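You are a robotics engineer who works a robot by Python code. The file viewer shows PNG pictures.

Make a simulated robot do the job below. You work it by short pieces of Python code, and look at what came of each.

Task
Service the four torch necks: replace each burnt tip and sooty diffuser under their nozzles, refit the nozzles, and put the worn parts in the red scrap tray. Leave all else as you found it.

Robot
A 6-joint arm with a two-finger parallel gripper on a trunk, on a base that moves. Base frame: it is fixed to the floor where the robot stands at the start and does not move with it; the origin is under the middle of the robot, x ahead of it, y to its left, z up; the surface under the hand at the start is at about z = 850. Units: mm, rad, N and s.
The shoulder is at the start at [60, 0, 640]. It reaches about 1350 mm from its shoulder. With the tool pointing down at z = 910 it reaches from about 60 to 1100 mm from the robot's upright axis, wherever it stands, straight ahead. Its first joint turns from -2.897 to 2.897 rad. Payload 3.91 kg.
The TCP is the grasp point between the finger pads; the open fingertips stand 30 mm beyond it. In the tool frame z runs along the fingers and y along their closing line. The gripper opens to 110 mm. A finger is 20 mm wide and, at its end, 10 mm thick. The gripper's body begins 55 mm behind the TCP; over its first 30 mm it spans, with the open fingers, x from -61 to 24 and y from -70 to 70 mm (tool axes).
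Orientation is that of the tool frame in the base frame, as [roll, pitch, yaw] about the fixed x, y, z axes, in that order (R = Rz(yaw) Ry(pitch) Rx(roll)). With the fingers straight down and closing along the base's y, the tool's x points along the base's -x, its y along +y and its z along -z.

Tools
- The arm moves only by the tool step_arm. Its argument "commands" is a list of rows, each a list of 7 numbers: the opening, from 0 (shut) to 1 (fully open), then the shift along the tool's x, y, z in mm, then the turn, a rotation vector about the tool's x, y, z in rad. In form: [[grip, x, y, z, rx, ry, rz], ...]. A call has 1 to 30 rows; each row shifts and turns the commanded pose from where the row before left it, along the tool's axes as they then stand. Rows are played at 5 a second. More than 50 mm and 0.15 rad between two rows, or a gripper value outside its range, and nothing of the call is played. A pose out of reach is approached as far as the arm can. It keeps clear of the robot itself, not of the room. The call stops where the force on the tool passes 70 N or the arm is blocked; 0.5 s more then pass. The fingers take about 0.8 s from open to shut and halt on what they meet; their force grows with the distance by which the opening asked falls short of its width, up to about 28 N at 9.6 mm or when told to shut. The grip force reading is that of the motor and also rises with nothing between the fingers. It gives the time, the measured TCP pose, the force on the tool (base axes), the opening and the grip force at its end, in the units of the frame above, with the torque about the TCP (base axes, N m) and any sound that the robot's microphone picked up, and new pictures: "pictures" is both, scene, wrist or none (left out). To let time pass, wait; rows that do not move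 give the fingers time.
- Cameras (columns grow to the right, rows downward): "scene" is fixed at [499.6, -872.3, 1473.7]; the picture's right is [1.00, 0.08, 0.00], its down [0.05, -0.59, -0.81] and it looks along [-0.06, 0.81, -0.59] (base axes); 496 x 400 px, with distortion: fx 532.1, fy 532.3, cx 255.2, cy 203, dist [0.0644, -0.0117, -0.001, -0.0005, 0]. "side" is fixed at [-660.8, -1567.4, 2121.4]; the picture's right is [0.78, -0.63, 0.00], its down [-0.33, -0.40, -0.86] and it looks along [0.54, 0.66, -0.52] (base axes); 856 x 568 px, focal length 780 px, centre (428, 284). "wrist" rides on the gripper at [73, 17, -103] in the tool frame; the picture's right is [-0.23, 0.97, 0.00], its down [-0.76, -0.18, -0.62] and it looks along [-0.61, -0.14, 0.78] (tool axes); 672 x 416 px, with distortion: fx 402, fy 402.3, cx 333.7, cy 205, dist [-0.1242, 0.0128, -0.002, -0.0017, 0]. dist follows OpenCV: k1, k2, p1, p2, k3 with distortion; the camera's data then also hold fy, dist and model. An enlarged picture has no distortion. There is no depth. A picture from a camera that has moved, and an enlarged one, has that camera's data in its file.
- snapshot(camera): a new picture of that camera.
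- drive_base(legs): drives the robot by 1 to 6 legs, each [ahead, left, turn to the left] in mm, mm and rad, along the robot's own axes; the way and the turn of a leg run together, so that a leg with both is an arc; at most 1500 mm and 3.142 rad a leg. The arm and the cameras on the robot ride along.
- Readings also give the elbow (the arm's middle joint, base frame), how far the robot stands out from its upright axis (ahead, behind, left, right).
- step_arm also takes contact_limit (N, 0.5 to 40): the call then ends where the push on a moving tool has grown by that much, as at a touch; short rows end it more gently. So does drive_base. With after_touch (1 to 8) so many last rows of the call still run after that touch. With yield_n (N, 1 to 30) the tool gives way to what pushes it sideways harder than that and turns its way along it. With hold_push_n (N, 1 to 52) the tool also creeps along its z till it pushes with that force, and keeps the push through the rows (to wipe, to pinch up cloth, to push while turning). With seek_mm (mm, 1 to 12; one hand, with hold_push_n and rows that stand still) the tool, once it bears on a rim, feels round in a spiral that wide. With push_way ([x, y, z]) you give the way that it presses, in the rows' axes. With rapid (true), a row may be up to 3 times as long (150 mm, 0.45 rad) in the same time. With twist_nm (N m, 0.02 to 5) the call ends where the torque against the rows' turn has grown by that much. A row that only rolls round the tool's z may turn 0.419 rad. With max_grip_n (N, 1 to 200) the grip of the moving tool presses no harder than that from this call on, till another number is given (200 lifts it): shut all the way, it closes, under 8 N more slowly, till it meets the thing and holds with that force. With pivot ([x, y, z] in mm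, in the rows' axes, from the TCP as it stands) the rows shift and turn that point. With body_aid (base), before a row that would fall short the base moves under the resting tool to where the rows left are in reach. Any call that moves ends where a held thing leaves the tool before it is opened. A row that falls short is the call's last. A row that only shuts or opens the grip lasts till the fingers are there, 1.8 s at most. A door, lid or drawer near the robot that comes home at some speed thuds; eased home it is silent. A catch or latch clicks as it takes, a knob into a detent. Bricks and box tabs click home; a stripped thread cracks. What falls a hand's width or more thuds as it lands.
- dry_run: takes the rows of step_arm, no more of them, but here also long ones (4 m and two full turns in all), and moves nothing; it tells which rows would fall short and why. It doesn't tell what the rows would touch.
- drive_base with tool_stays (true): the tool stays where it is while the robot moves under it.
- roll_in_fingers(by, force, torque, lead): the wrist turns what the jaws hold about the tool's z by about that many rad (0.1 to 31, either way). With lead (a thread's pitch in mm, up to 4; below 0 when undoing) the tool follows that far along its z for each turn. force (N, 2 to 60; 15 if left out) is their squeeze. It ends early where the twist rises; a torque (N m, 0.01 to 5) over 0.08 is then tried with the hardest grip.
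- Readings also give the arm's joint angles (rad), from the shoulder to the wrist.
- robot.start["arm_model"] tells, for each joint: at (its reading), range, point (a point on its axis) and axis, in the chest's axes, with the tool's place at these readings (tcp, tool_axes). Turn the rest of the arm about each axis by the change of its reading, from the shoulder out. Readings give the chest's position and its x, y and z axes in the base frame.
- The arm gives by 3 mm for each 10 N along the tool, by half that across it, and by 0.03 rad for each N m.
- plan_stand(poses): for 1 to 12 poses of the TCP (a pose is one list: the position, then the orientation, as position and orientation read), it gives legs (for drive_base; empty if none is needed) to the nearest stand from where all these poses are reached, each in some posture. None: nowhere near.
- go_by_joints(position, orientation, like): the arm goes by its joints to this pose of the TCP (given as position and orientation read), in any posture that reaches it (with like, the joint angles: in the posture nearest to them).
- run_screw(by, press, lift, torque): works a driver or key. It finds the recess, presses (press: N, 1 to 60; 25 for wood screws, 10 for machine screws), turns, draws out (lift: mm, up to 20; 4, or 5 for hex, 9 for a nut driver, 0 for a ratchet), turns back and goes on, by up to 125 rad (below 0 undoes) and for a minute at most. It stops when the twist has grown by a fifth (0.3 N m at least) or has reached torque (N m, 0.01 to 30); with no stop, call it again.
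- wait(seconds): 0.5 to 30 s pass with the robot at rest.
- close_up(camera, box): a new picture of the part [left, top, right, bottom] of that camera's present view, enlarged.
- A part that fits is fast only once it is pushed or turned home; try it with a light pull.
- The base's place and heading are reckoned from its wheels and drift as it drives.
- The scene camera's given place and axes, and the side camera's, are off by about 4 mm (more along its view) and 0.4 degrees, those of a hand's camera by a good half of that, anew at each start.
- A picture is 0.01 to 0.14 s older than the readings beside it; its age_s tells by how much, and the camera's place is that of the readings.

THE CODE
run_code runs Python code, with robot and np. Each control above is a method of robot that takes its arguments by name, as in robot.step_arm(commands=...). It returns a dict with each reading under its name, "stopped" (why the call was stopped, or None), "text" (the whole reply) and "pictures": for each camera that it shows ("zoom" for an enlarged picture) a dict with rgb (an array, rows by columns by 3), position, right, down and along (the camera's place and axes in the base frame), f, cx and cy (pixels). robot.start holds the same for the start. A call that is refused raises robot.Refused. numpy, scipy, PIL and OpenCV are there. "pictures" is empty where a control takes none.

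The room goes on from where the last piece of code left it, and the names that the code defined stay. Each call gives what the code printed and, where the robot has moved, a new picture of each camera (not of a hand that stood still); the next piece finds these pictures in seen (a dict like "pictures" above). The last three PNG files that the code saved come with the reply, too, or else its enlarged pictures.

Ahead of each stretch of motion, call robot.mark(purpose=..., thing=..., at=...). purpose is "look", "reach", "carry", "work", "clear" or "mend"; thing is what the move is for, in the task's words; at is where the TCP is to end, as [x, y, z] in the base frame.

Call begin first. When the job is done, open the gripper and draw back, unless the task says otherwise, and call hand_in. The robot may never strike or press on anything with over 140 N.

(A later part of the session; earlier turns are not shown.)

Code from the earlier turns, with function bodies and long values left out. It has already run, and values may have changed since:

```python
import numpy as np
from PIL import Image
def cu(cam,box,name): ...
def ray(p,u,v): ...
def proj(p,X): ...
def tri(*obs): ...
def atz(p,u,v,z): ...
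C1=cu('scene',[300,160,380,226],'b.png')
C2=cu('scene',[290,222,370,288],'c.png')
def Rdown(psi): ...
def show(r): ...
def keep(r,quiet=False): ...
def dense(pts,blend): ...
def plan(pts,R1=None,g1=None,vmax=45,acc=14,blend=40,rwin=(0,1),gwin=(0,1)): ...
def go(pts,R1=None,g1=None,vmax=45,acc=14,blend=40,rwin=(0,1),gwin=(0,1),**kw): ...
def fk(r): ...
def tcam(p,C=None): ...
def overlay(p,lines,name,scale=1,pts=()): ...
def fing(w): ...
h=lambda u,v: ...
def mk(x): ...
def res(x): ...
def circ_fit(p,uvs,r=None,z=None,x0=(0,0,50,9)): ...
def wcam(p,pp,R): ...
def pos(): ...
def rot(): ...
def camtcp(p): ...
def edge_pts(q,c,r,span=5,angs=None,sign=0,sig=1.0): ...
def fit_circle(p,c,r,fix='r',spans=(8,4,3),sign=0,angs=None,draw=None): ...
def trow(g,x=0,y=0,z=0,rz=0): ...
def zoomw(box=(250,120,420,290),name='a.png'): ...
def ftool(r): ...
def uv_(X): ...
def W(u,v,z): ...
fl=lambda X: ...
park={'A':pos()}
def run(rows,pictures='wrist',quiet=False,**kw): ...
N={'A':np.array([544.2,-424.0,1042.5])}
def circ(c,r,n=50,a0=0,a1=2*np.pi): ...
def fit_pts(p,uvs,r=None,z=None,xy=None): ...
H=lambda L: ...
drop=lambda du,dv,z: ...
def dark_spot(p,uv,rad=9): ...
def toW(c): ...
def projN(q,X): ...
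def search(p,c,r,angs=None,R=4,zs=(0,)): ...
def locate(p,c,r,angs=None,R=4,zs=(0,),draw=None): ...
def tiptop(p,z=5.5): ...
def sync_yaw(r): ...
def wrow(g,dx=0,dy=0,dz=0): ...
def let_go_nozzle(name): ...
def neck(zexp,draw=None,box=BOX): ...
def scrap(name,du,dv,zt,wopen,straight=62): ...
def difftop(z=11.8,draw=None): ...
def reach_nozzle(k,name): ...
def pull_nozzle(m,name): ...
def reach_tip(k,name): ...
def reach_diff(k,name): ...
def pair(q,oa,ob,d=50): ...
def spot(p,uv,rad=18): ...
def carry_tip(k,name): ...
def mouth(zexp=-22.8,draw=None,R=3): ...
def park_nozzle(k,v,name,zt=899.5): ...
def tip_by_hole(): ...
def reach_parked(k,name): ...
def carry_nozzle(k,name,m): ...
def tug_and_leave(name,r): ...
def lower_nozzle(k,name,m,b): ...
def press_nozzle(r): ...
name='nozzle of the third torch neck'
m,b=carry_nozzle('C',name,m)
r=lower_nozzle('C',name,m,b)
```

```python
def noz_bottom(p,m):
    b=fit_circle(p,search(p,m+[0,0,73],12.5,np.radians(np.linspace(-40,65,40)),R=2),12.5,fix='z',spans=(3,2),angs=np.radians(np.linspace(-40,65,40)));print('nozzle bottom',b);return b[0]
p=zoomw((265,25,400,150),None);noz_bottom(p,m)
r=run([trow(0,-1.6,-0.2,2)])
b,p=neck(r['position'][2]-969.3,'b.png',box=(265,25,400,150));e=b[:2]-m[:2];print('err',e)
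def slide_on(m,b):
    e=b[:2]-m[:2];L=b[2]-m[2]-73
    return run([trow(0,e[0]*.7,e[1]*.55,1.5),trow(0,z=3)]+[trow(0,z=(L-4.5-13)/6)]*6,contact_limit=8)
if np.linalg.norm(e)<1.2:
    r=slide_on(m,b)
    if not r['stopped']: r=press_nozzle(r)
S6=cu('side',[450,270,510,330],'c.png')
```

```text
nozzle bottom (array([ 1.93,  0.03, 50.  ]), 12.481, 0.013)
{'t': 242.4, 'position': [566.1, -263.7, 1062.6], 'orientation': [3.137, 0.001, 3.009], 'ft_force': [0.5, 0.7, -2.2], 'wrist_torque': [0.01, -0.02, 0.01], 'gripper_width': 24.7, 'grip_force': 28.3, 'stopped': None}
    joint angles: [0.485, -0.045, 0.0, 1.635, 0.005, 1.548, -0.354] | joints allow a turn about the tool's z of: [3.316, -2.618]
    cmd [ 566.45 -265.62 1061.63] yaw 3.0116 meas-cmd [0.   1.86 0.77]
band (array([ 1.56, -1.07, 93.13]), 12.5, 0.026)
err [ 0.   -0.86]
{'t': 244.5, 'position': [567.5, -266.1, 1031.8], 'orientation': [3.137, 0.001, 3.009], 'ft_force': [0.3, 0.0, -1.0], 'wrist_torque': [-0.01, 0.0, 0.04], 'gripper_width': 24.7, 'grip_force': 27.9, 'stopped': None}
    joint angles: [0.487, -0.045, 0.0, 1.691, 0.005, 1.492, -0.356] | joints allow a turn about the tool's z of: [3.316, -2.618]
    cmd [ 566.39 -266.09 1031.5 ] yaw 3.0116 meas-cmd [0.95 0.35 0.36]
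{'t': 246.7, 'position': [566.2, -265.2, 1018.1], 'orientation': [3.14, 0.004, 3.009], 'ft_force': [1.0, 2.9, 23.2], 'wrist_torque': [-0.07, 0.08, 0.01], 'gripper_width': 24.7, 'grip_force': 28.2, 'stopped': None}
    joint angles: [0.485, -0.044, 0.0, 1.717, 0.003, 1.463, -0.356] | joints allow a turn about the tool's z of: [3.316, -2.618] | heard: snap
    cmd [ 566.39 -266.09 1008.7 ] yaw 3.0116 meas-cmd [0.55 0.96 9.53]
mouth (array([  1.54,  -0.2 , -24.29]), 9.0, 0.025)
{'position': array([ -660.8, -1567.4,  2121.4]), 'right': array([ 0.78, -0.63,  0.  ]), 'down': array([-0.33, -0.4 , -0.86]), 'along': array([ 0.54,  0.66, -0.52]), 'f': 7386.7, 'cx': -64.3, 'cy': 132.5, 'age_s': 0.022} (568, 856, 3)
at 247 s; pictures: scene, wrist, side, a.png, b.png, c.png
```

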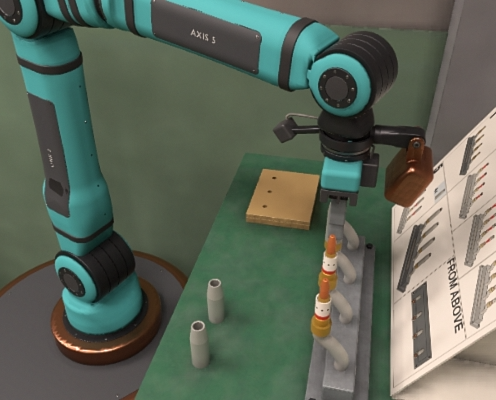

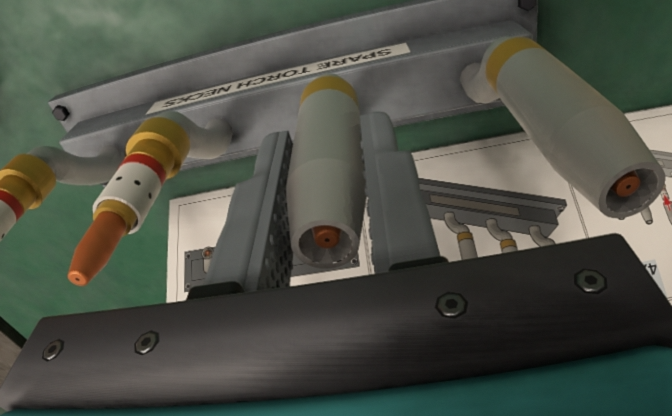

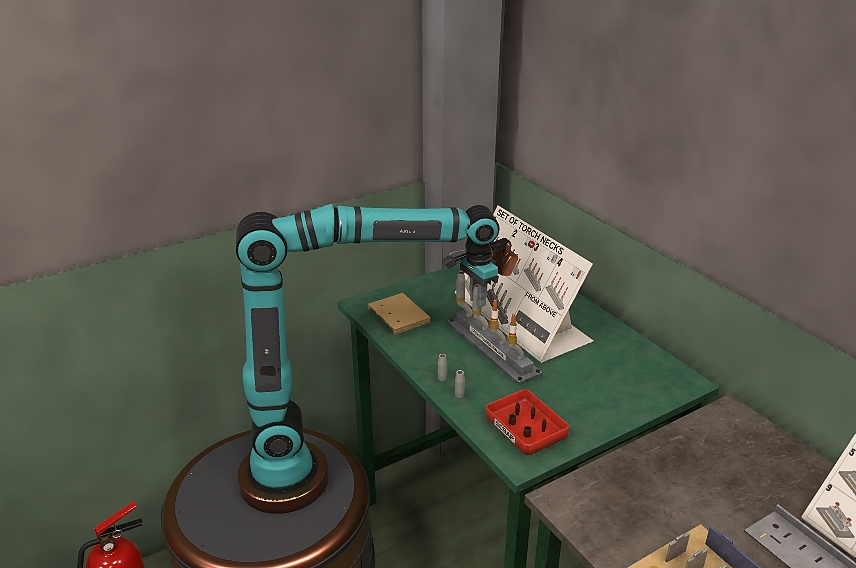

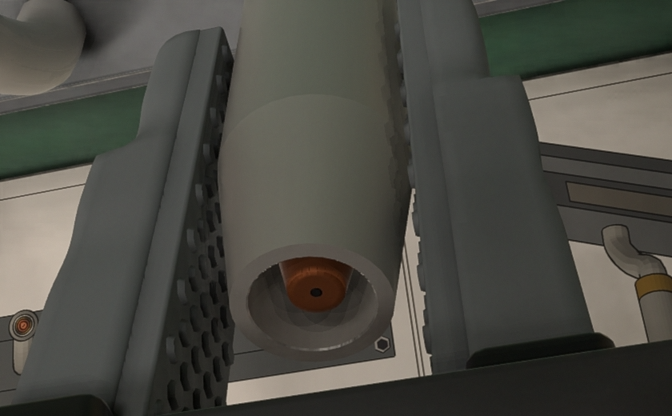

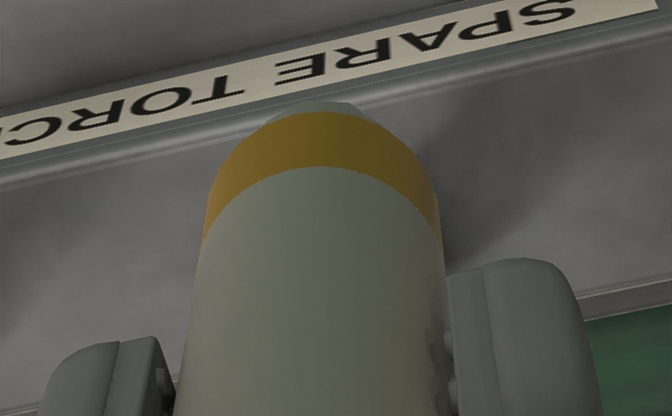

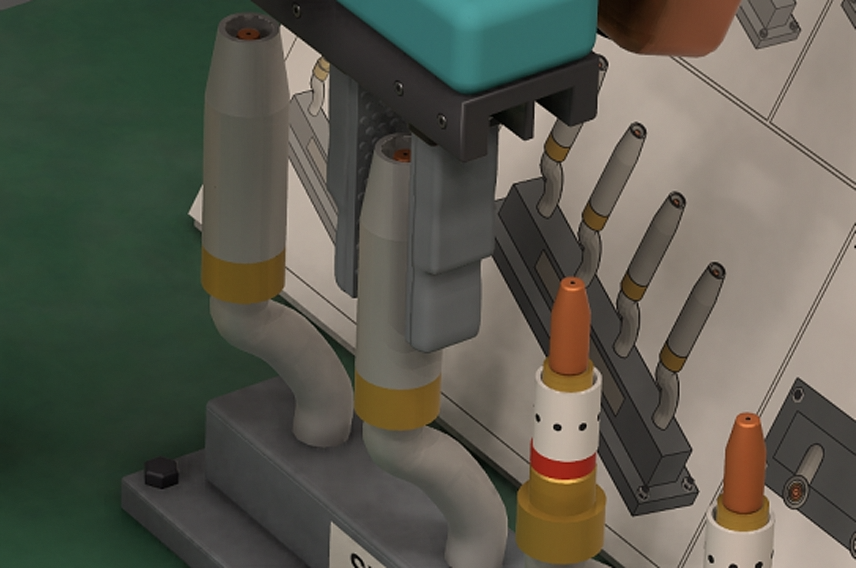

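```python
def finish(name,r):
    r=tug_and_leave(name,r)
    zoomw((265,50,400,150),'c.png')
    assert (r['stopped'] or r['ft_force'][2]<-2.5) and 'pop' not in r['text']
    robot.mark(purpose='clear',thing=name,at=fl([*pos()[:2],1090]))
    run([trow(.30),trow(.37)],quiet=True)
finish(name,r)
name='nozzle of the second torch neck'
park['B']=park['B']+[-.8,.3,0]
m=reach_parked('B',name)
def carry_nozzle(k,name,m):
    e=m[:2]-[-.6,-.2];assert np.linalg.norm(e)<4
    r=run([trow(.26,e[0]*.7,e[1]*.7),trow(0),trow(0),trow(0)],max_grip_n=200)
    assert 23<r['gripper_width']<26
    m=mouth();n=N[k]-rot().apply([m[0]+.7,0,0]);p=pos()
    robot.mark(purpose='carry',thing=name,at=fl([*n[:2],1019.5]))
    r=go([[p[0],p[1],1122],[n[0],n[1],1134],[n[0],n[1],1098]],blend=[75,26],vmax=42,acc=11)
    m=mouth();b,p=neck(128.7,'b.png',box=(265,15,400,150));print('err',b[:2]-m[:2]);return m,b
N['B']=np.array([554.7,-344.4,1042.4])
m,b=carry_nozzle('B',name,m)
```

```text
unloaded [-4.3, 0.3, 0.1] 1017.2
{'t': 248.5, 'position': [567.0, -264.8, 1017.2], 'orientation': [3.139, 0.001, 3.011], 'ft_force': [0.4, -0.6, -1.9], 'wrist_torque': [-0.07, 0.03, -0.03], 'gripper_width': 24.7, 'grip_force': 28.4, 'stopped': "stopped in row 3: the force on the tool changed by as much as was asked; the commanded pose now lies on the row's line, as far along as the tool got"}
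    joint angles: [0.485, -0.045, 0.0, 1.717, 0.005, 1.466, -0.356] | joints allow a turn about the tool's z of: [3.316, -2.618] | stopped in row 3: the force on the tool changed by as much as was asked; the commanded pose now lies on the row's line, as far along as the tool got
    cmd [ 566.39 -266.09 1016.76] yaw 3.0116 meas-cmd [0.27 0.99 0.  ]
{'t': 252.4, 'position': [395.8, -321.7, 901.5], 'orientation': [3.139, -0.001, 3.011], 'ft_force': [-0.9, -0.4, 0.1], 'wrist_torque': [0.02, 0.01, -0.01], 'gripper_width': 41.9, 'grip_force': 0.0, 'stopped': None}
    joint angles: [0.766, -0.199, 0.0, 2.079, 0.003, 1.264, -0.637] | joints allow a turn about the tool's z of: [3.491, -2.269]
    cmd [ 395.22 -322.89  899.5 ] yaw 3.0116 meas-cmd [1.14 1.25 2.23]
mouth (array([  0.75,  -1.38, -21.12]), 9.0, 0.025)
{'t': 253.5, 'position': [394.8, -323.4, 901.6], 'orientation': [3.138, -0.002, 3.011], 'ft_force': [-0.5, 2.2, 3.6], 'wrist_torque': [0.07, 0.03, -0.01], 'gripper_width': 25.0, 'grip_force': 27.9, 'stopped': None}
    mean force: [0.37, 1.71, 2.88] | joint angles: [0.77, -0.197, 0.0, 2.079, 0.005, 1.264, -0.641] | joints allow a turn about the tool's z of: [3.665, -2.269]
    cmd [ 394.18 -323.59  899.5 ] yaw 3.0116 meas-cmd [0.53 0.96 2.06]
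mouth (array([  0.61,  -0.03, -21.19]), 9.0, 0.01)
{'t': 256.7, 'position': [555.8, -346.3, 1100.3], 'orientation': [3.139, 0.001, 3.011], 'ft_force': [0.0, 0.5, -0.8], 'wrist_torque': [-0.01, -0.02, 0.01], 'gripper_width': 25.0, 'grip_force': 27.9, 'stopped': None}
    joint angles: [0.609, 0.017, 0.0, 1.501, 0.003, 1.621, -0.478] | joints allow a turn about the tool's z of: [3.491, -2.443]
    cmd [ 556.   -344.57 1098.  ] yaw 3.0116 meas-cmd [ 0.51 -1.15  1.98]
mouth (array([  0.54,  -0.04, -21.12]), 9.0, 0.024)
band (array([  1.6 ,  -0.61, 131.21]), 12.5, 0.03)
err [ 1.06 -0.57]
at 257 s; pictures: scene, wrist, side, c.png, a.png, b.png
```

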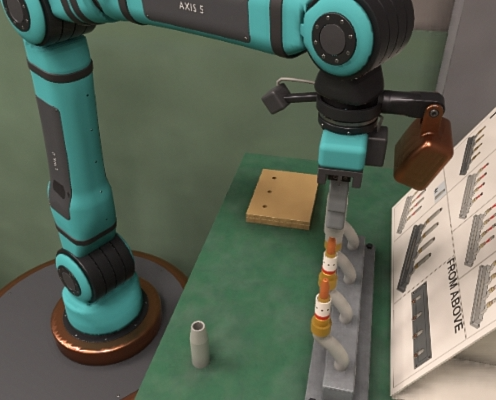

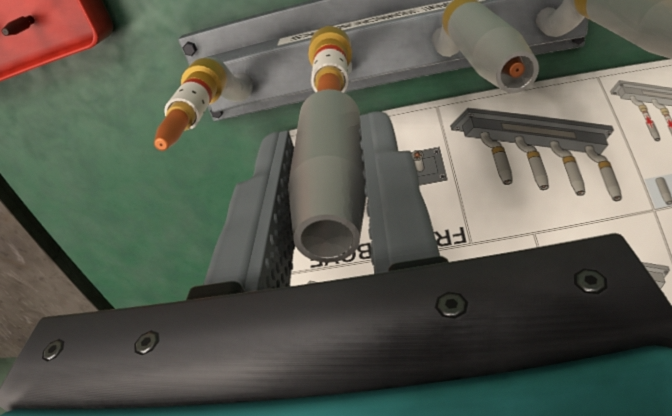

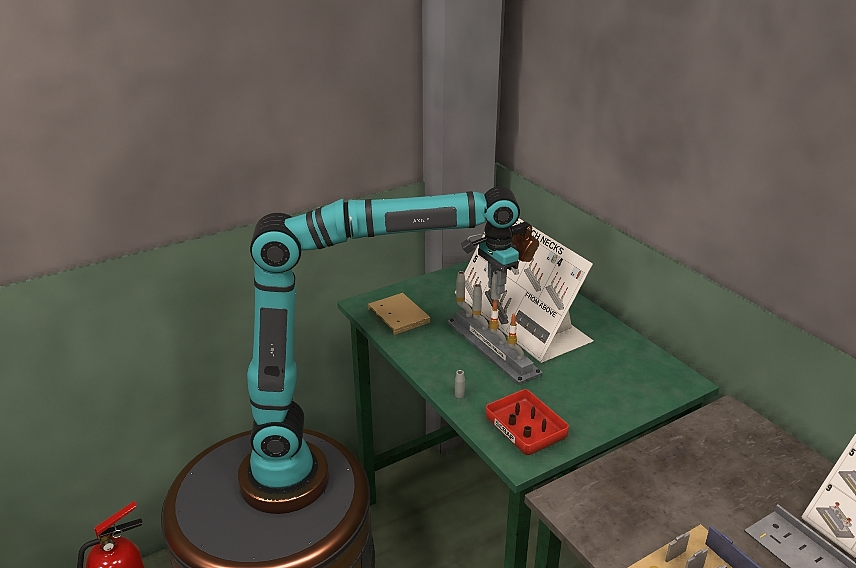

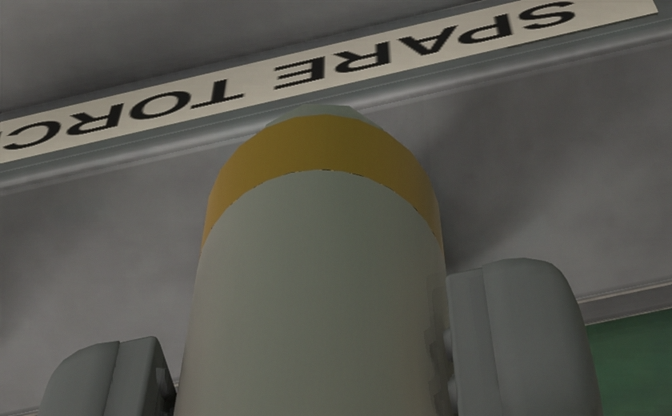

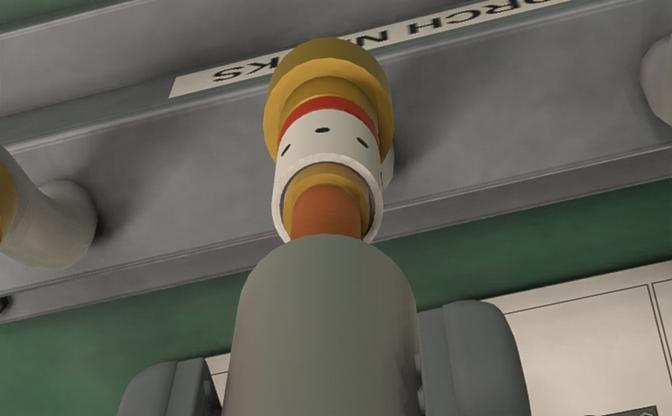

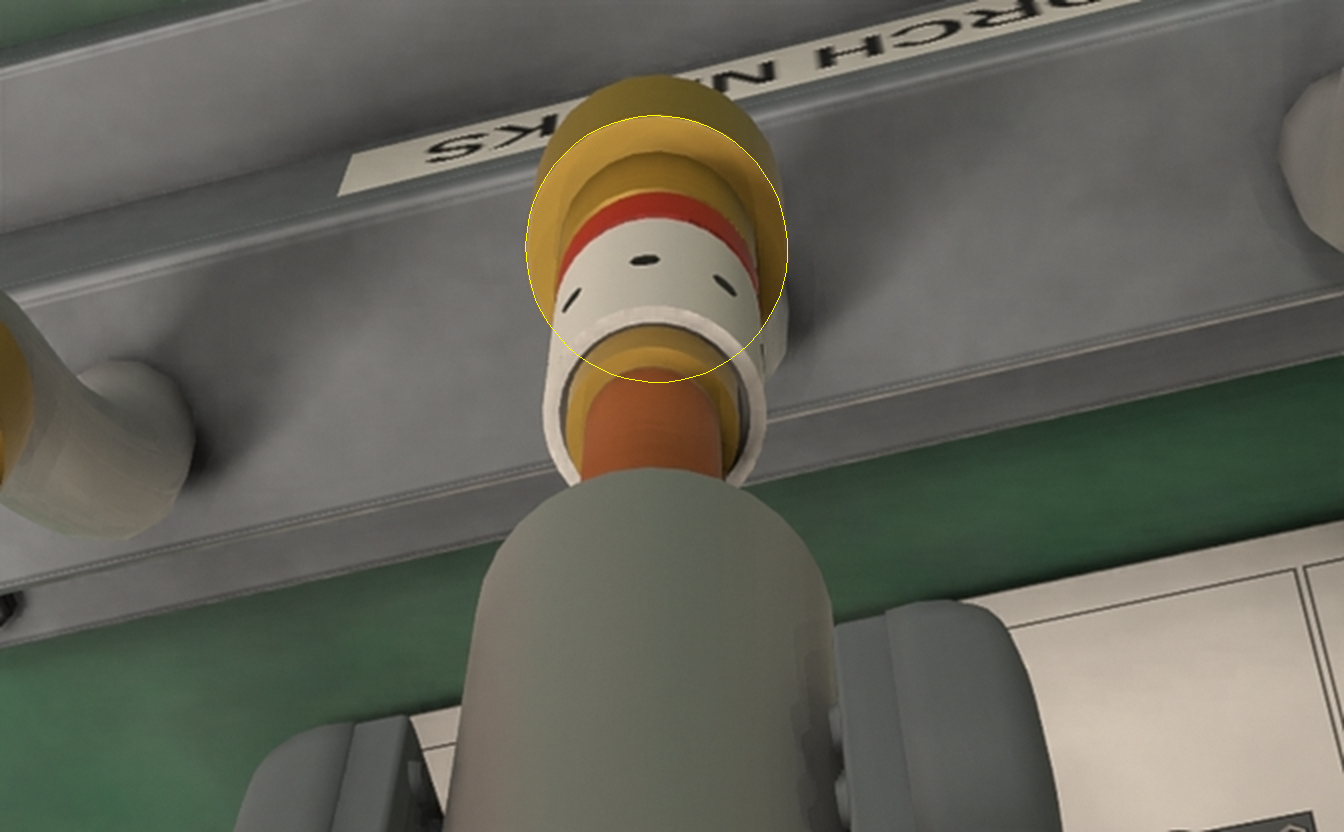

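```python
def lower_nozzle(k,name,m,b):
    e=b[:2]-m[:2]+[-.8,-.6];assert np.linalg.norm(e)<4
    robot.mark(purpose='work',thing=name,at=fl([*N[k][:2],1019.5]))
    L=b[2]-m[2]-73-44.5
    r=run([trow(0,e[0]*.9,e[1]*.9,3.5)]+[trow(0,z=(L-3.5)/7)]*7,contact_limit=5)
    assert not r['stopped']
    b,p=neck(r['position'][2]-969.3,'b.png',box=(265,25,400,150));e=b[:2]-m[:2];print('err',e)
    if np.linalg.norm(e)>1.1:
        assert np.linalg.norm(e)<3
        r=run([trow(0,e[0]*.75,e[1]*.6,2)])
        b,p=neck(r['position'][2]-969.3,'b.png',box=(265,25,400,150));e=b[:2]-m[:2];print('err',e)
        assert np.linalg.norm(e)<1.3
    return slide_on(m,b)
r=lower_nozzle('B',name,m,b)
if not r['stopped']: r=press_nozzle(r)
S6=cu('side',[460,275,530,345],'c.png')
```

```text
{'t': 258.9, 'position': [555.4, -345.4, 1063.9], 'orientation': [3.139, -0.001, 3.011], 'ft_force': [0.6, 0.1, -1.7], 'wrist_torque': [0.01, -0.01, 0.0], 'gripper_width': 25.0, 'grip_force': 27.5, 'stopped': None}
    joint angles: [0.611, 0.01, 0.0, 1.573, 0.003, 1.555, -0.482] | joints allow a turn about the tool's z of: [3.491, -2.443]
    cmd [ 555.63 -345.58 1063.17] yaw 3.0116 meas-cmd [0.01 0.51 0.21]
band (array([ 1.22,  0.68, 95.01]), 12.5, 0.025)
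err [0.68 0.72]
{'t': 261.0, 'position': [555.1, -345.5, 1033.5], 'orientation': [3.139, 0.001, 3.011], 'ft_force': [0.6, 0.3, -1.4], 'wrist_torque': [-0.03, 0.01, -0.01], 'gripper_width': 25.0, 'grip_force': 27.8, 'stopped': None}
    joint angles: [0.611, 0.007, 0.0, 1.632, 0.003, 1.501, -0.482] | joints allow a turn about the tool's z of: [3.491, -2.443]
    cmd [ 555.21 -345.12 1033.04] yaw 3.0116 meas-cmd [0.05 0.28 1.09]
{'t': 263.1, 'position': [555.1, -344.6, 1020.0], 'orientation': [-3.141, 0.004, 3.011], 'ft_force': [2.4, -2.6, 21.3], 'wrist_torque': [-0.01, -0.01, 0.0], 'gripper_width': 24.7, 'grip_force': 27.6, 'stopped': None}
    joint angles: [0.611, 0.007, 0.0, 1.658, 0.002, 1.47, -0.48] | joints allow a turn about the tool's z of: [3.491, -2.443] | heard: snap
    cmd [ 555.21 -345.12 1010.24] yaw 3.0116 meas-cmd [0.24 0.45 9.59]
mouth (array([  0.05,  -0.29, -22.32]), 9.0, 0.022)
{'position': array([ -660.8, -1567.4,  2121.4]), 'right': array([ 0.78, -0.63,  0.  ]), 'down': array([-0.33, -0.4 , -0.86]), 'along': array([ 0.54,  0.66, -0.52]), 'f': 6331.4, 'cx': -115.7, 'cy': 73.0, 'age_s': 0.029} (568, 856, 3)
at 263 s; pictures: scene, wrist, side, a.png, b.png, c.png
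```

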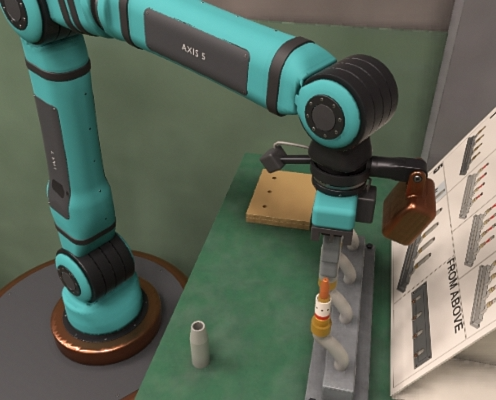

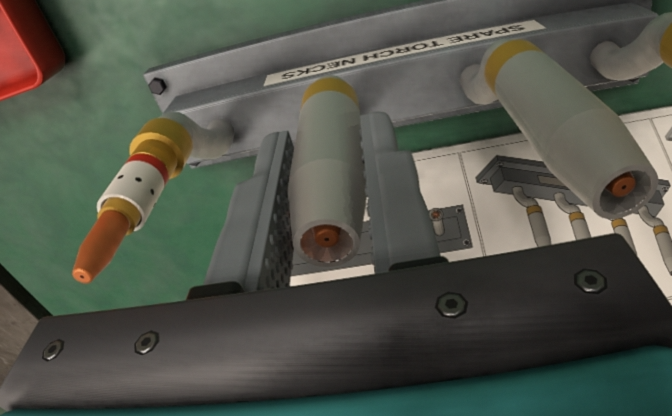

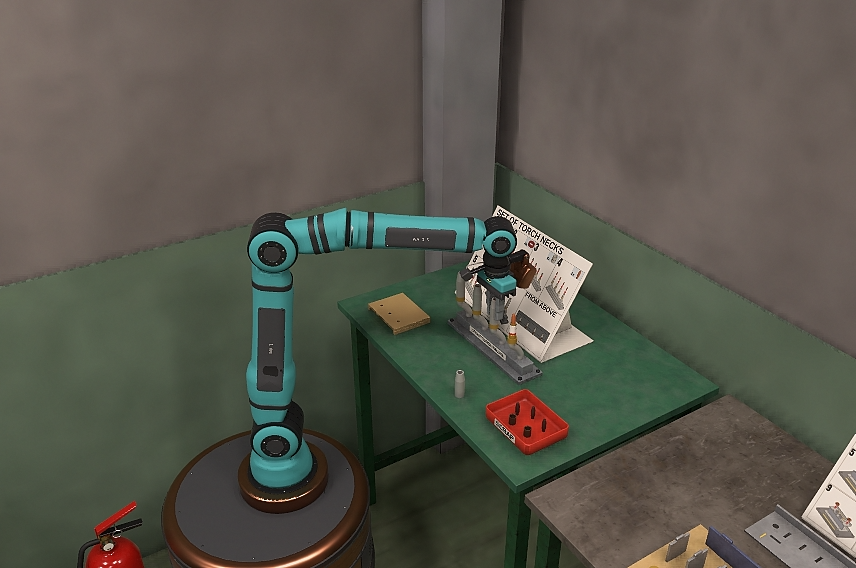

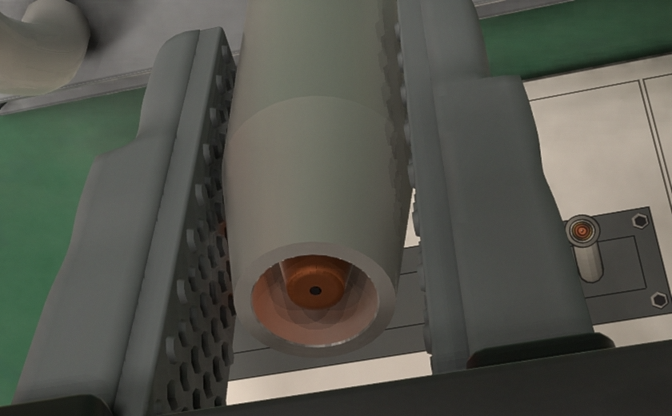

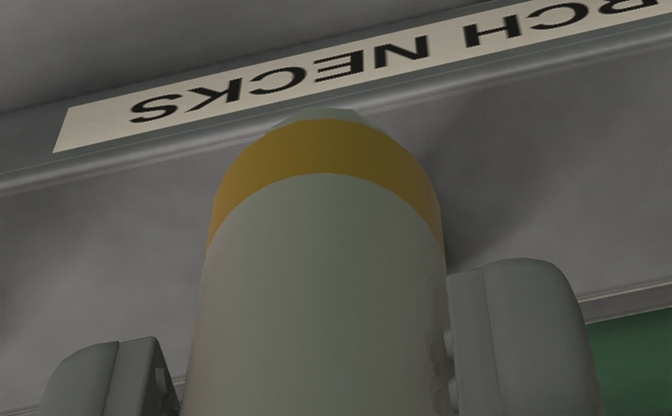

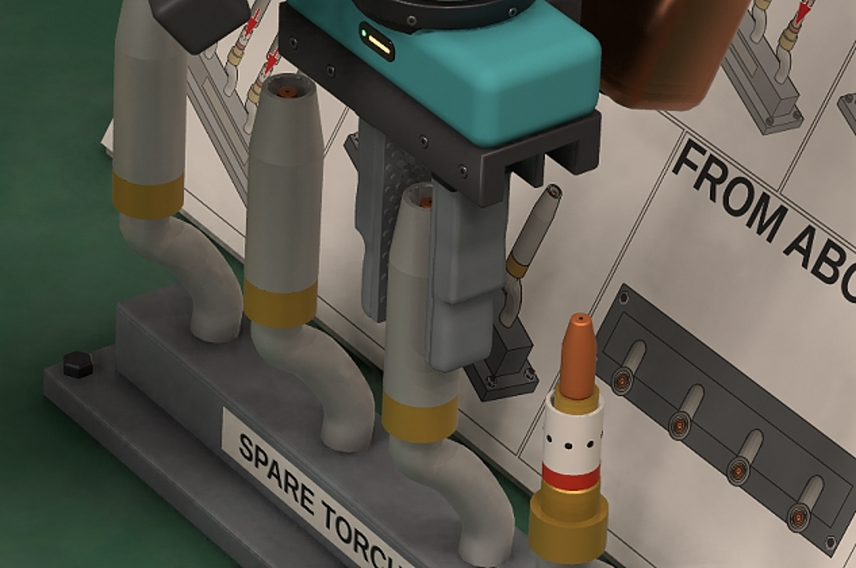

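```python
finish(name,r)
name='nozzle of the first torch neck'
m=reach_parked('A',name)
N['A']=np.array([543.8,-423.8,1042.4])
m,b=carry_nozzle('A',name,m)
```

```text
unloaded [-1.4, 4.0, -0.4] 1019.5
{'t': 264.9, 'position': [555.0, -345.5, 1019.6], 'orientation': [3.134, 0.002, 3.01], 'ft_force': [1.0, 0.9, -2.2], 'wrist_torque': [0.16, 0.0, 0.02], 'gripper_width': 24.9, 'grip_force': 28.4, 'stopped': "stopped in row 3: the force on the tool changed by as much as was asked; the commanded pose now lies on the row's line, as far along as the tool got"}
    joint angles: [0.613, 0.007, 0.0, 1.658, 0.007, 1.475, -0.483] | joints allow a turn about the tool's z of: [3.491, -2.443] | stopped in row 3: the force on the tool changed by as much as was asked; the commanded pose now lies on the row's line, as far along as the tool got
    cmd [ 555.21 -345.12 1019.76] yaw 3.0116 meas-cmd [ 0.27 -0.13  0.  ]
{'t': 269.3, 'position': [383.8, -404.9, 896.8], 'orientation': [3.138, 0.004, 3.01], 'ft_force': [0.0, 0.3, -0.4], 'wrist_torque': [0.03, -0.02, 0.01], 'gripper_width': 41.5, 'grip_force': 0.0, 'stopped': None}
    joint angles: [0.899, -0.108, 0.0, 2.002, 0.007, 1.248, -0.77] | joints allow a turn about the tool's z of: [3.665, -2.094]
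    cmd [ 385.11 -404.08  899.5 ] yaw 3.0116 meas-cmd [-1.14 -0.2  -2.39]
mouth (array([  0.01,   0.01, -24.39]), 9.0, 0.025)
{'t': 270.6, 'position': [384.1, -405.4, 897.0], 'orientation': [3.139, 0.002, 3.011], 'ft_force': [-0.1, -0.1, -0.2], 'wrist_torque': [0.02, 0.01, 0.01], 'gripper_width': 24.9, 'grip_force': 28.1, 'stopped': None}
    mean force: [-0.17, 0.23, -0.38] | joint angles: [0.897, -0.106, 0.0, 2.0, 0.003, 1.246, -0.768] | joints allow a turn about the tool's z of: [3.665, -2.094]
    cmd [ 384.71 -403.88  899.5 ] yaw 3.0116 meas-cmd [-0.1  -1.13 -1.57]
mouth (array([  0.26,  -0.16, -24.56]), 9.0, 0.017)
{'t': 273.8, 'position': [544.7, -424.5, 1096.7], 'orientation': [3.139, 0.002, 3.011], 'ft_force': [-0.2, -0.4, -1.2], 'wrist_torque': [0.04, 0.02, 0.03], 'gripper_width': 24.9, 'grip_force': 27.9, 'stopped': None}
    joint angles: [0.721, 0.086, 0.0, 1.426, 0.002, 1.627, -0.592] | joints allow a turn about the tool's z of: [3.491, -2.269]
    cmd [ 544.76 -423.92 1098.  ] yaw 3.0116 meas-cmd [ 0.   -0.99 -0.79]
mouth (array([  0.23,  -0.16, -24.54]), 9.0, 0.011)
band (array([  0.38,   0.41, 129.17]), 12.5, 0.022)
err [0.15 0.57]
at 274 s; pictures: scene, wrist, side, c.png, a.png, b.png
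```

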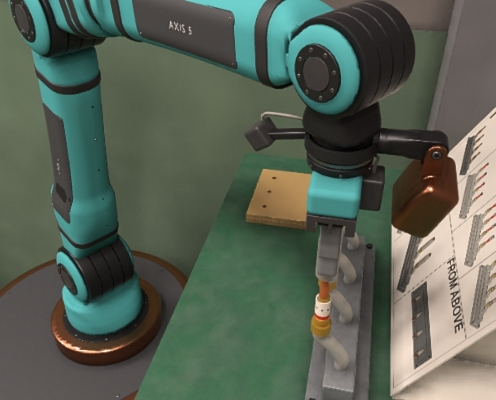

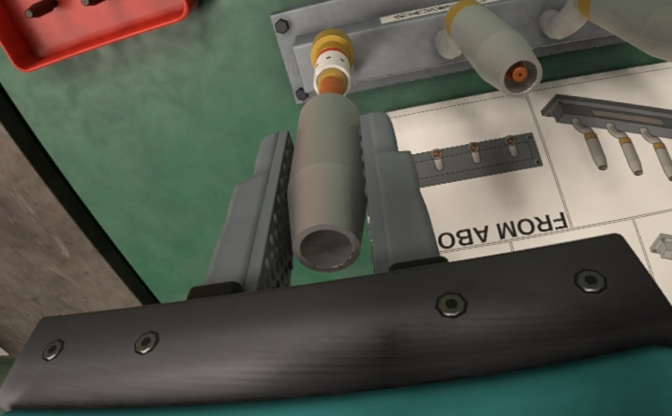

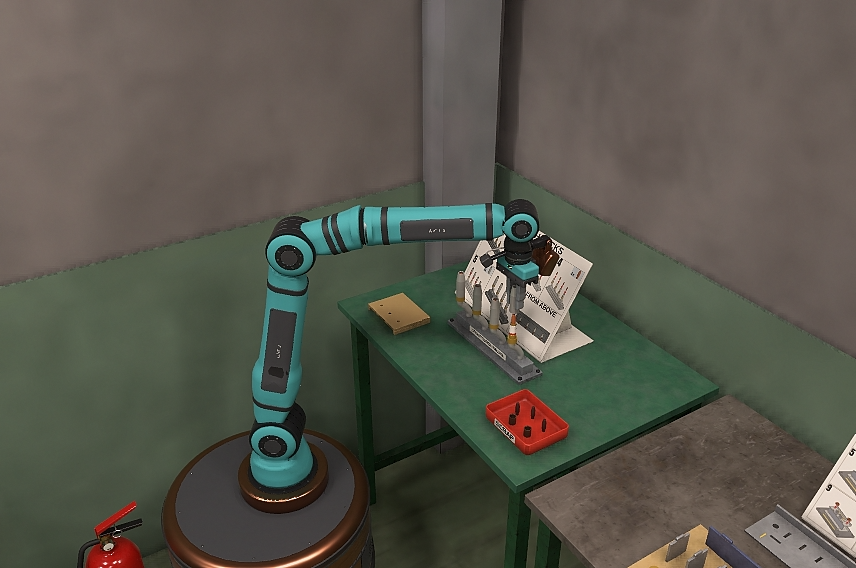

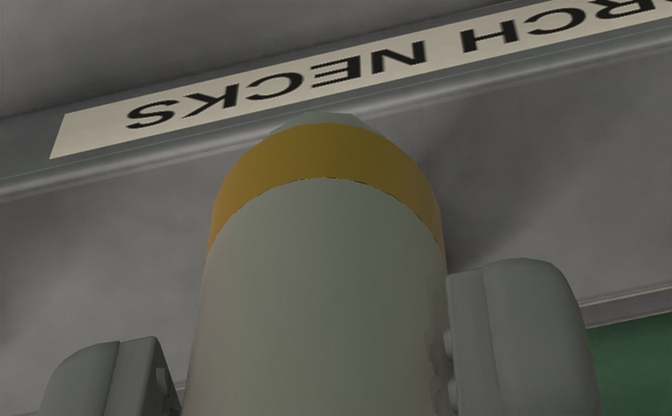

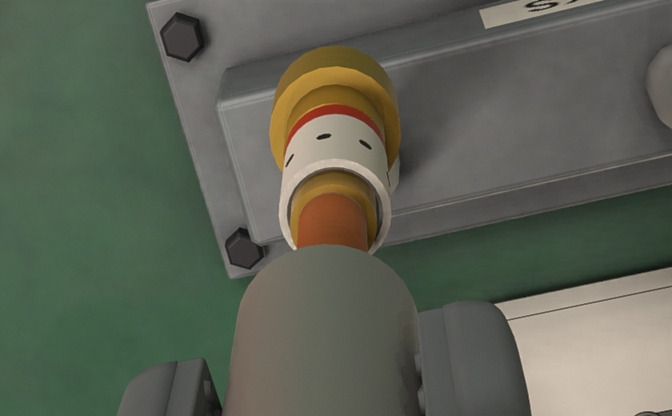

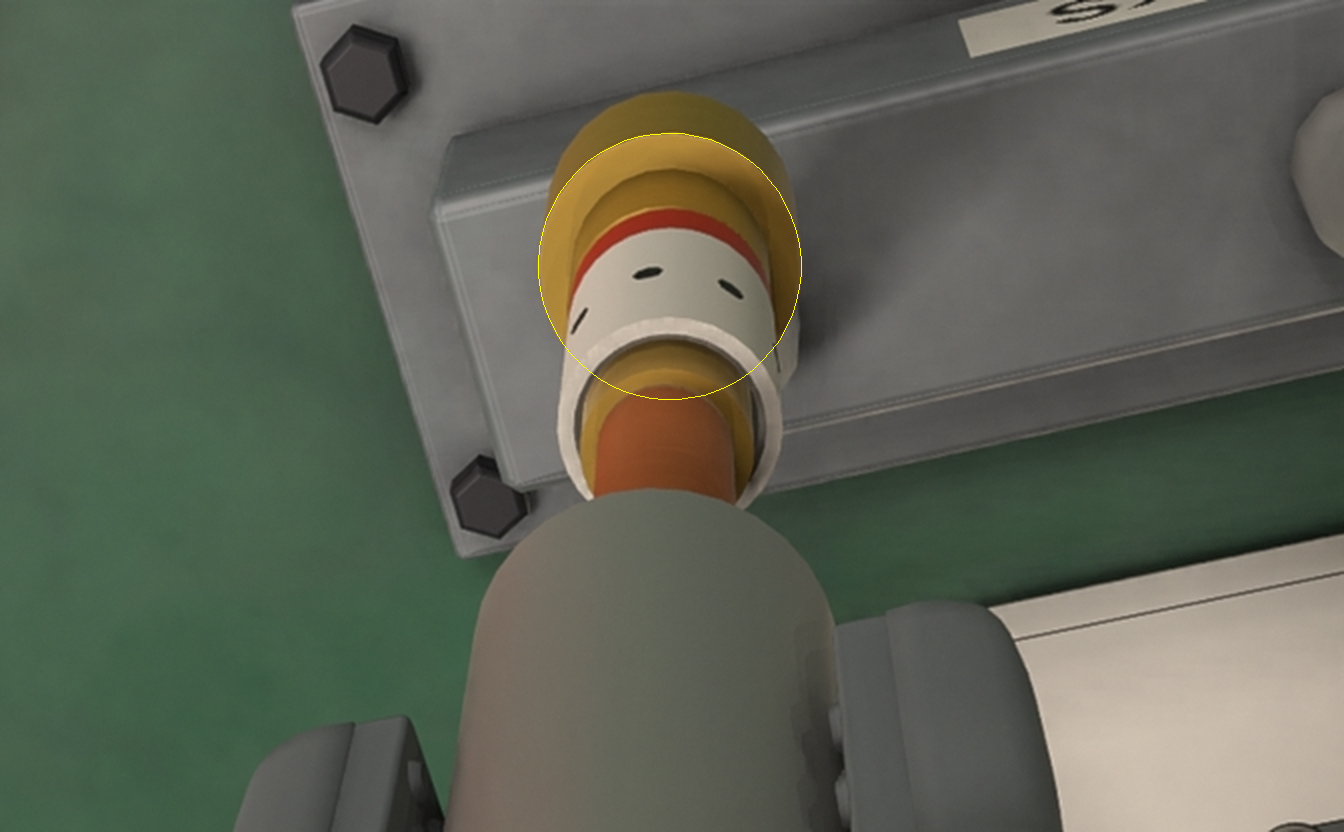

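```python
r=lower_nozzle('A',name,m,b+[.4,.35,0])
if not r['stopped']: r=press_nozzle(r)
S6=cu('side',[475,285,545,355],'c.png')
```

```text
{'t': 275.9, 'position': [544.8, -423.6, 1060.4], 'orientation': [3.139, 0.002, 3.011], 'ft_force': [0.7, 0.2, -1.5], 'wrist_torque': [-0.01, 0.0, 0.04], 'gripper_width': 24.9, 'grip_force': 27.7, 'stopped': None}
    joint angles: [0.721, 0.077, 0.0, 1.503, 0.002, 1.557, -0.59] | joints allow a turn about the tool's z of: [3.491, -2.269]
    cmd [ 545.02 -423.67 1061.8 ] yaw 3.0116 meas-cmd [ 0.26  0.15 -1.06]
band (array([ 0.41, -0.49, 91.43]), 12.5, 0.022)
err [ 0.18 -0.33]
{'t': 278.0, 'position': [545.4, -425.0, 1031.4], 'orientation': [3.139, 0.0, 3.011], 'ft_force': [-1.3, 0.0, -1.2], 'wrist_torque': [0.02, 0.01, 0.02], 'gripper_width': 24.9, 'grip_force': 28.2, 'stopped': None}
    joint angles: [0.721, 0.077, 0.0, 1.557, 0.002, 1.504, -0.59] | joints allow a turn about the tool's z of: [3.491, -2.269]
    cmd [ 544.87 -423.83 1031.83] yaw 3.0116 meas-cmd [ 0.48 -1.27 -0.28]
{'t': 280.1, 'position': [545.1, -422.8, 1017.9], 'orientation': [3.141, 0.003, 3.011], 'ft_force': [2.2, -1.9, 21.6], 'wrist_torque': [0.05, 0.0, 0.0], 'gripper_width': 24.9, 'grip_force': 28.3, 'stopped': None}
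    joint angles: [0.721, 0.077, 0.0, 1.585, 0.002, 1.475, -0.592] | joints allow a turn about the tool's z of: [3.491, -2.269] | heard: snap
    cmd [ 544.61 -423.79 1009.03] yaw 3.0116 meas-cmd [0.81 0.35 9.34]
mouth (array([  0.19,  -0.17, -24.59]), 9.0, 0.027)
{'position': array([ -660.8, -1567.4,  2121.4]), 'right': array([ 0.78, -0.63,  0.  ]), 'down': array([-0.33, -0.4 , -0.86]), 'along': array([ 0.54,  0.66, -0.52]), 'f': 6331.4, 'cx': -237.4, 'cy': -8.1, 'age_s': 0.035} (568, 856, 3)
at 280 s; pictures: scene, wrist, side, a.png, b.png, c.png
```

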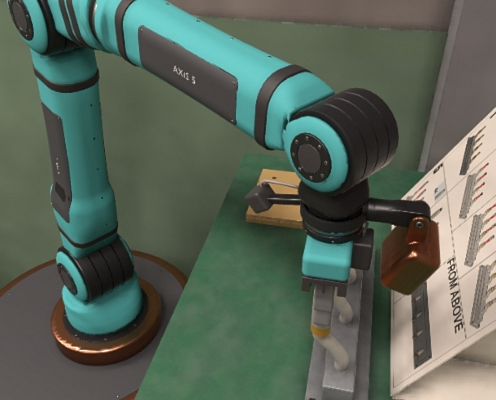

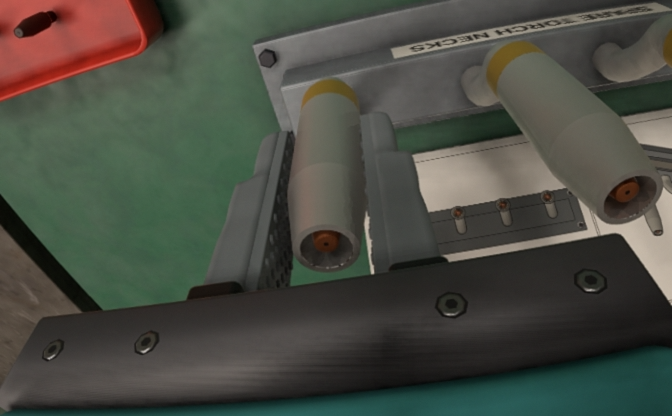

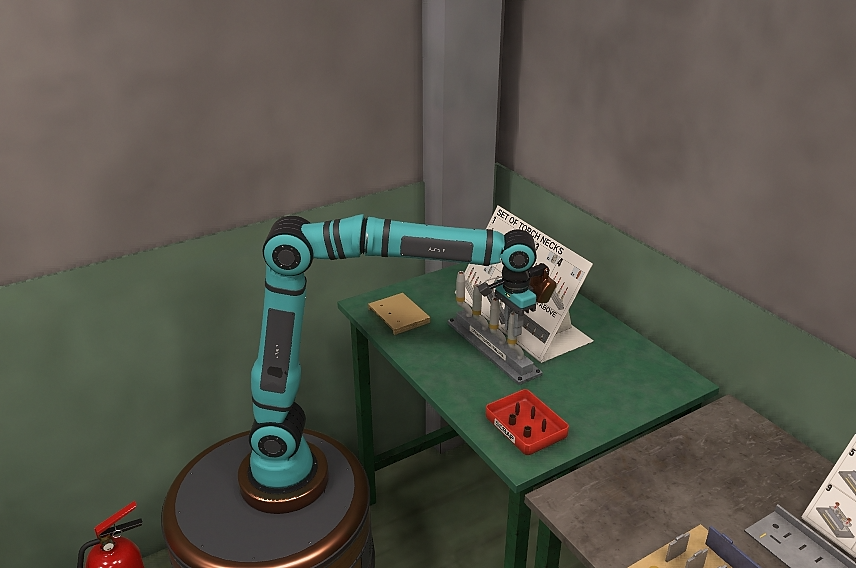

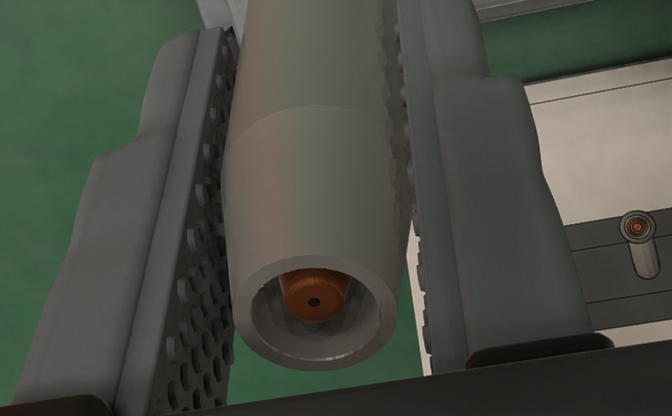

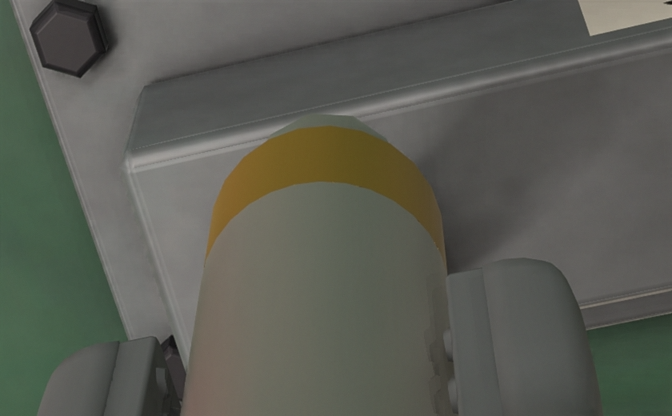

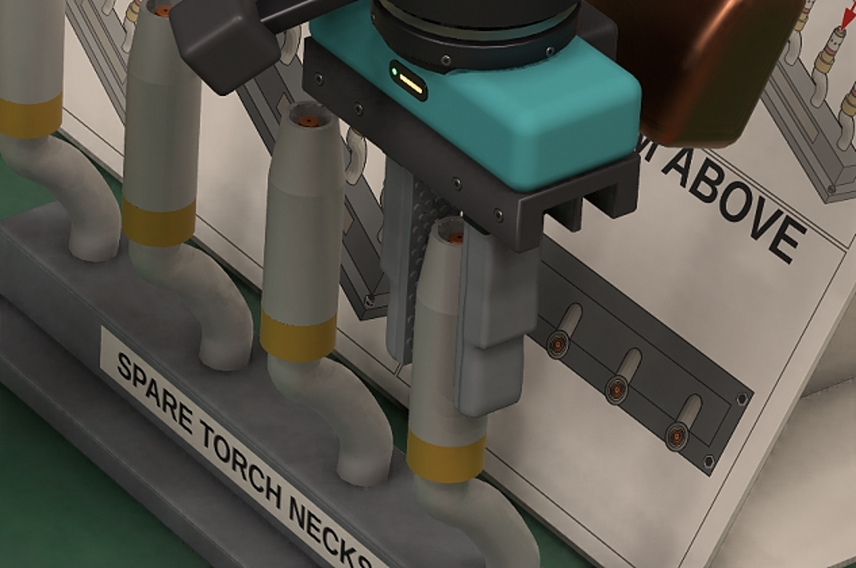

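```python
finish(name,r)
p=pos();end=np.array([497,-335,1180.])
robot.mark(purpose='clear',thing='torch necks',at=fl(end))
r=go([[p[0],p[1],1150],end],g1=1.0,gwin=(0.35,0.95),blend=55,vmax=40,acc=12)
E1=cu('side',[445,262,535,352],'a.png');E2=cu('side',[470,375,590,465],'b.png')
Ea=cu('scene',[300,160,380,226],'/tmp/x.png');Eb=cu('scene',[290,222,370,288],'/tmp/y.png')
Image.fromarray(np.vstack([np.hstack([C1['rgb'],Ea['rgb']]),np.hstack([C2['rgb'],Eb['rgb']])])).save('c.png')
```

```text
unloaded [-3.9, 2.2, 1.3] 1017.9
{'t': 282.1, 'position': [545.2, -422.9, 1017.9], 'orientation': [3.139, 0.0, 3.011], 'ft_force': [0.7, 1.1, -1.8], 'wrist_torque': [0.02, -0.02, 0.01], 'gripper_width': 24.9, 'grip_force': 28.6, 'stopped': "stopped in row 4: the force on the tool changed by as much as was asked; the commanded pose now lies on the row's line, as far along as the tool got"}
    joint angles: [0.721, 0.075, 0.0, 1.583, 0.002, 1.48, -0.59] | joints allow a turn about the tool's z of: [3.491, -2.269] | stopped in row 4: the force on the tool changed by as much as was asked; the commanded pose now lies on the row's line, as far along as the tool got
    cmd [ 544.61 -423.79 1017.94] yaw 3.0116 meas-cmd [0.34 0.35 0.  ]
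{'t': 285.1, 'position': [495.4, -334.3, 1180.4], 'orientation': [3.141, 0.002, 3.013], 'ft_force': [0.2, 0.0, 0.4], 'wrist_torque': [0.02, 0.01, 0.02], 'gripper_width': 110.0, 'grip_force': 0.0, 'stopped': None}
    joint angles: [0.658, -0.045, 0.0, 1.417, 0.002, 1.766, -0.529] | joints allow a turn about the tool's z of: [3.316, -2.269]
    cmd [ 497. -335. 1180.] yaw 3.0116 meas-cmd [-0.73  0.17  0.54]
{'position': array([ -660.8, -1567.4,  2121.4]), 'right': array([ 0.78, -0.63,  0.  ]), 'down': array([-0.33, -0.4 , -0.86]), 'along': array([ 0.54,  0.66, -0.52]), 'f': 4924.5, 'cx': 36.7, 'cy': 138.8, 'age_s': 0.022} (568, 856, 3)
{'position': array([ -660.8, -1567.4,  2121.4]), 'right': array([ 0.78, -0.63,  0.  ]), 'down': array([-0.33, -0.4 , -0.86]), 'along': array([ 0.54,  0.66, -0.52]), 'f': 4924.5, 'cx': -215.7, 'cy': -574.3, 'age_s': 0.022} (568, 856, 3)
{'position': array([ 499.6, -872.3, 1473.7]), 'right': array([1.  , 0.08, 0.  ]), 'down': array([ 0.05, -0.59, -0.81]), 'along': array([-0.06,  0.81, -0.59]), 'f': 3181.1, 'cx': -257.8, 'cy': 256.7, 'age_s': 0.031} (394, 496, 3)
{'position': array([ 499.6, -872.3, 1473.7]), 'right': array([1.  , 0.08, 0.  ]), 'down': array([ 0.05, -0.59, -0.81]), 'along': array([-0.06,  0.81, -0.59]), 'f': 3185.0, 'cx': -198.9, 'cy': -113.8, 'age_s': 0.031} (394, 496, 3)
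at 285 s; pictures: scene, wrist, side, x.png, y.png, c.png
```

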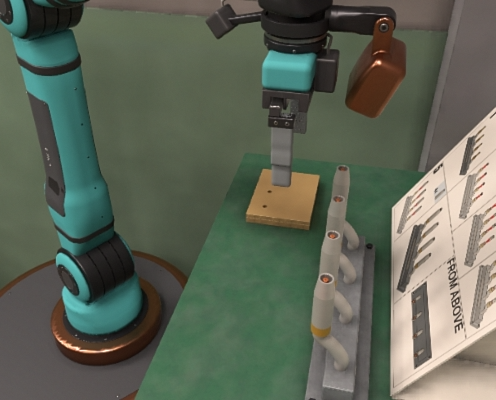

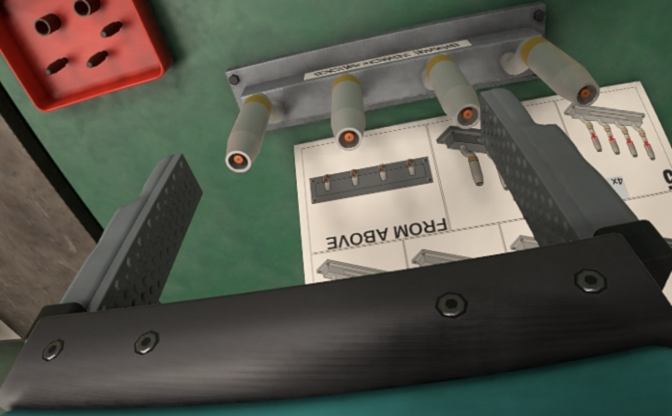

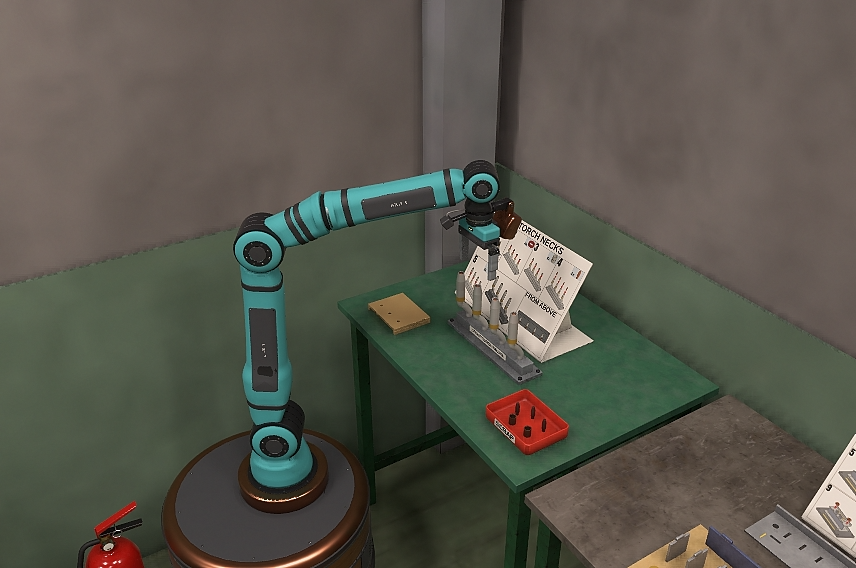

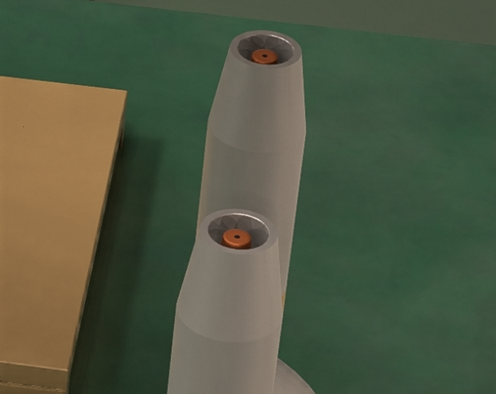

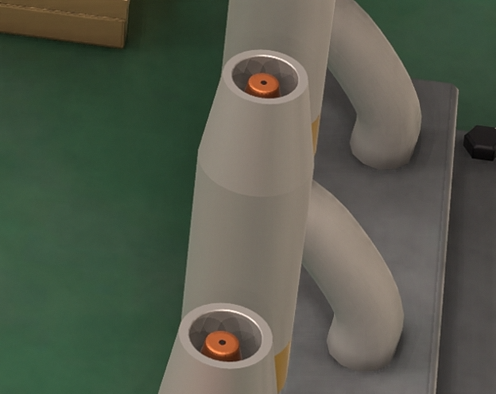

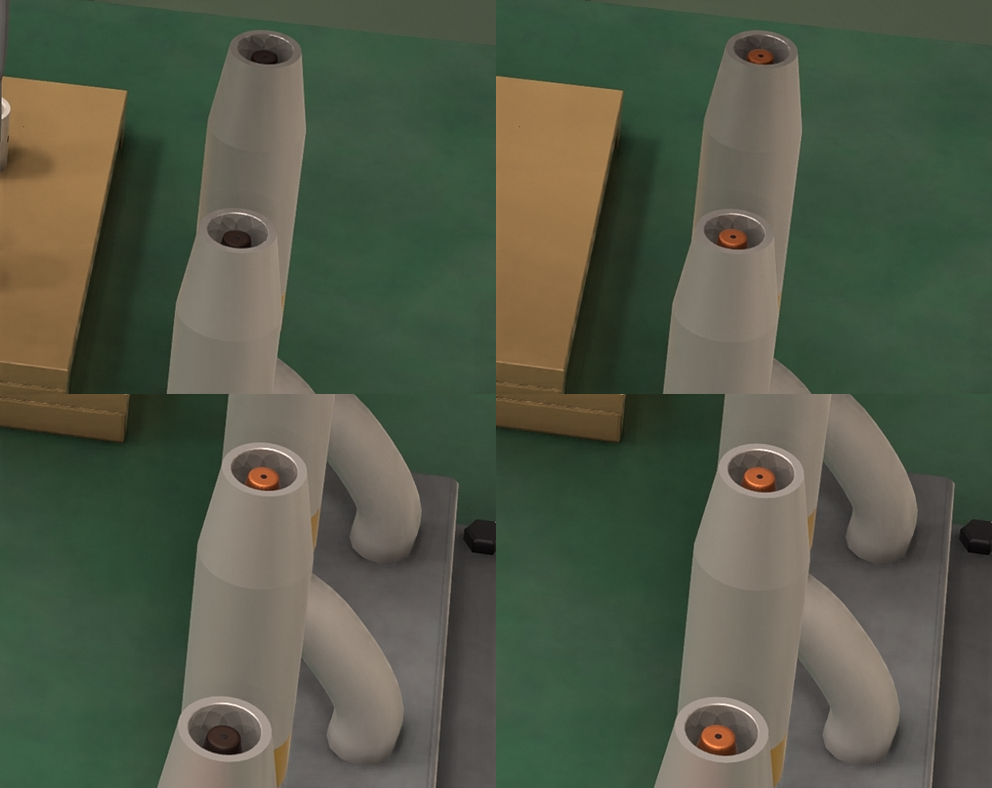

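Request:
hand_in()

```text
Handed in.
```

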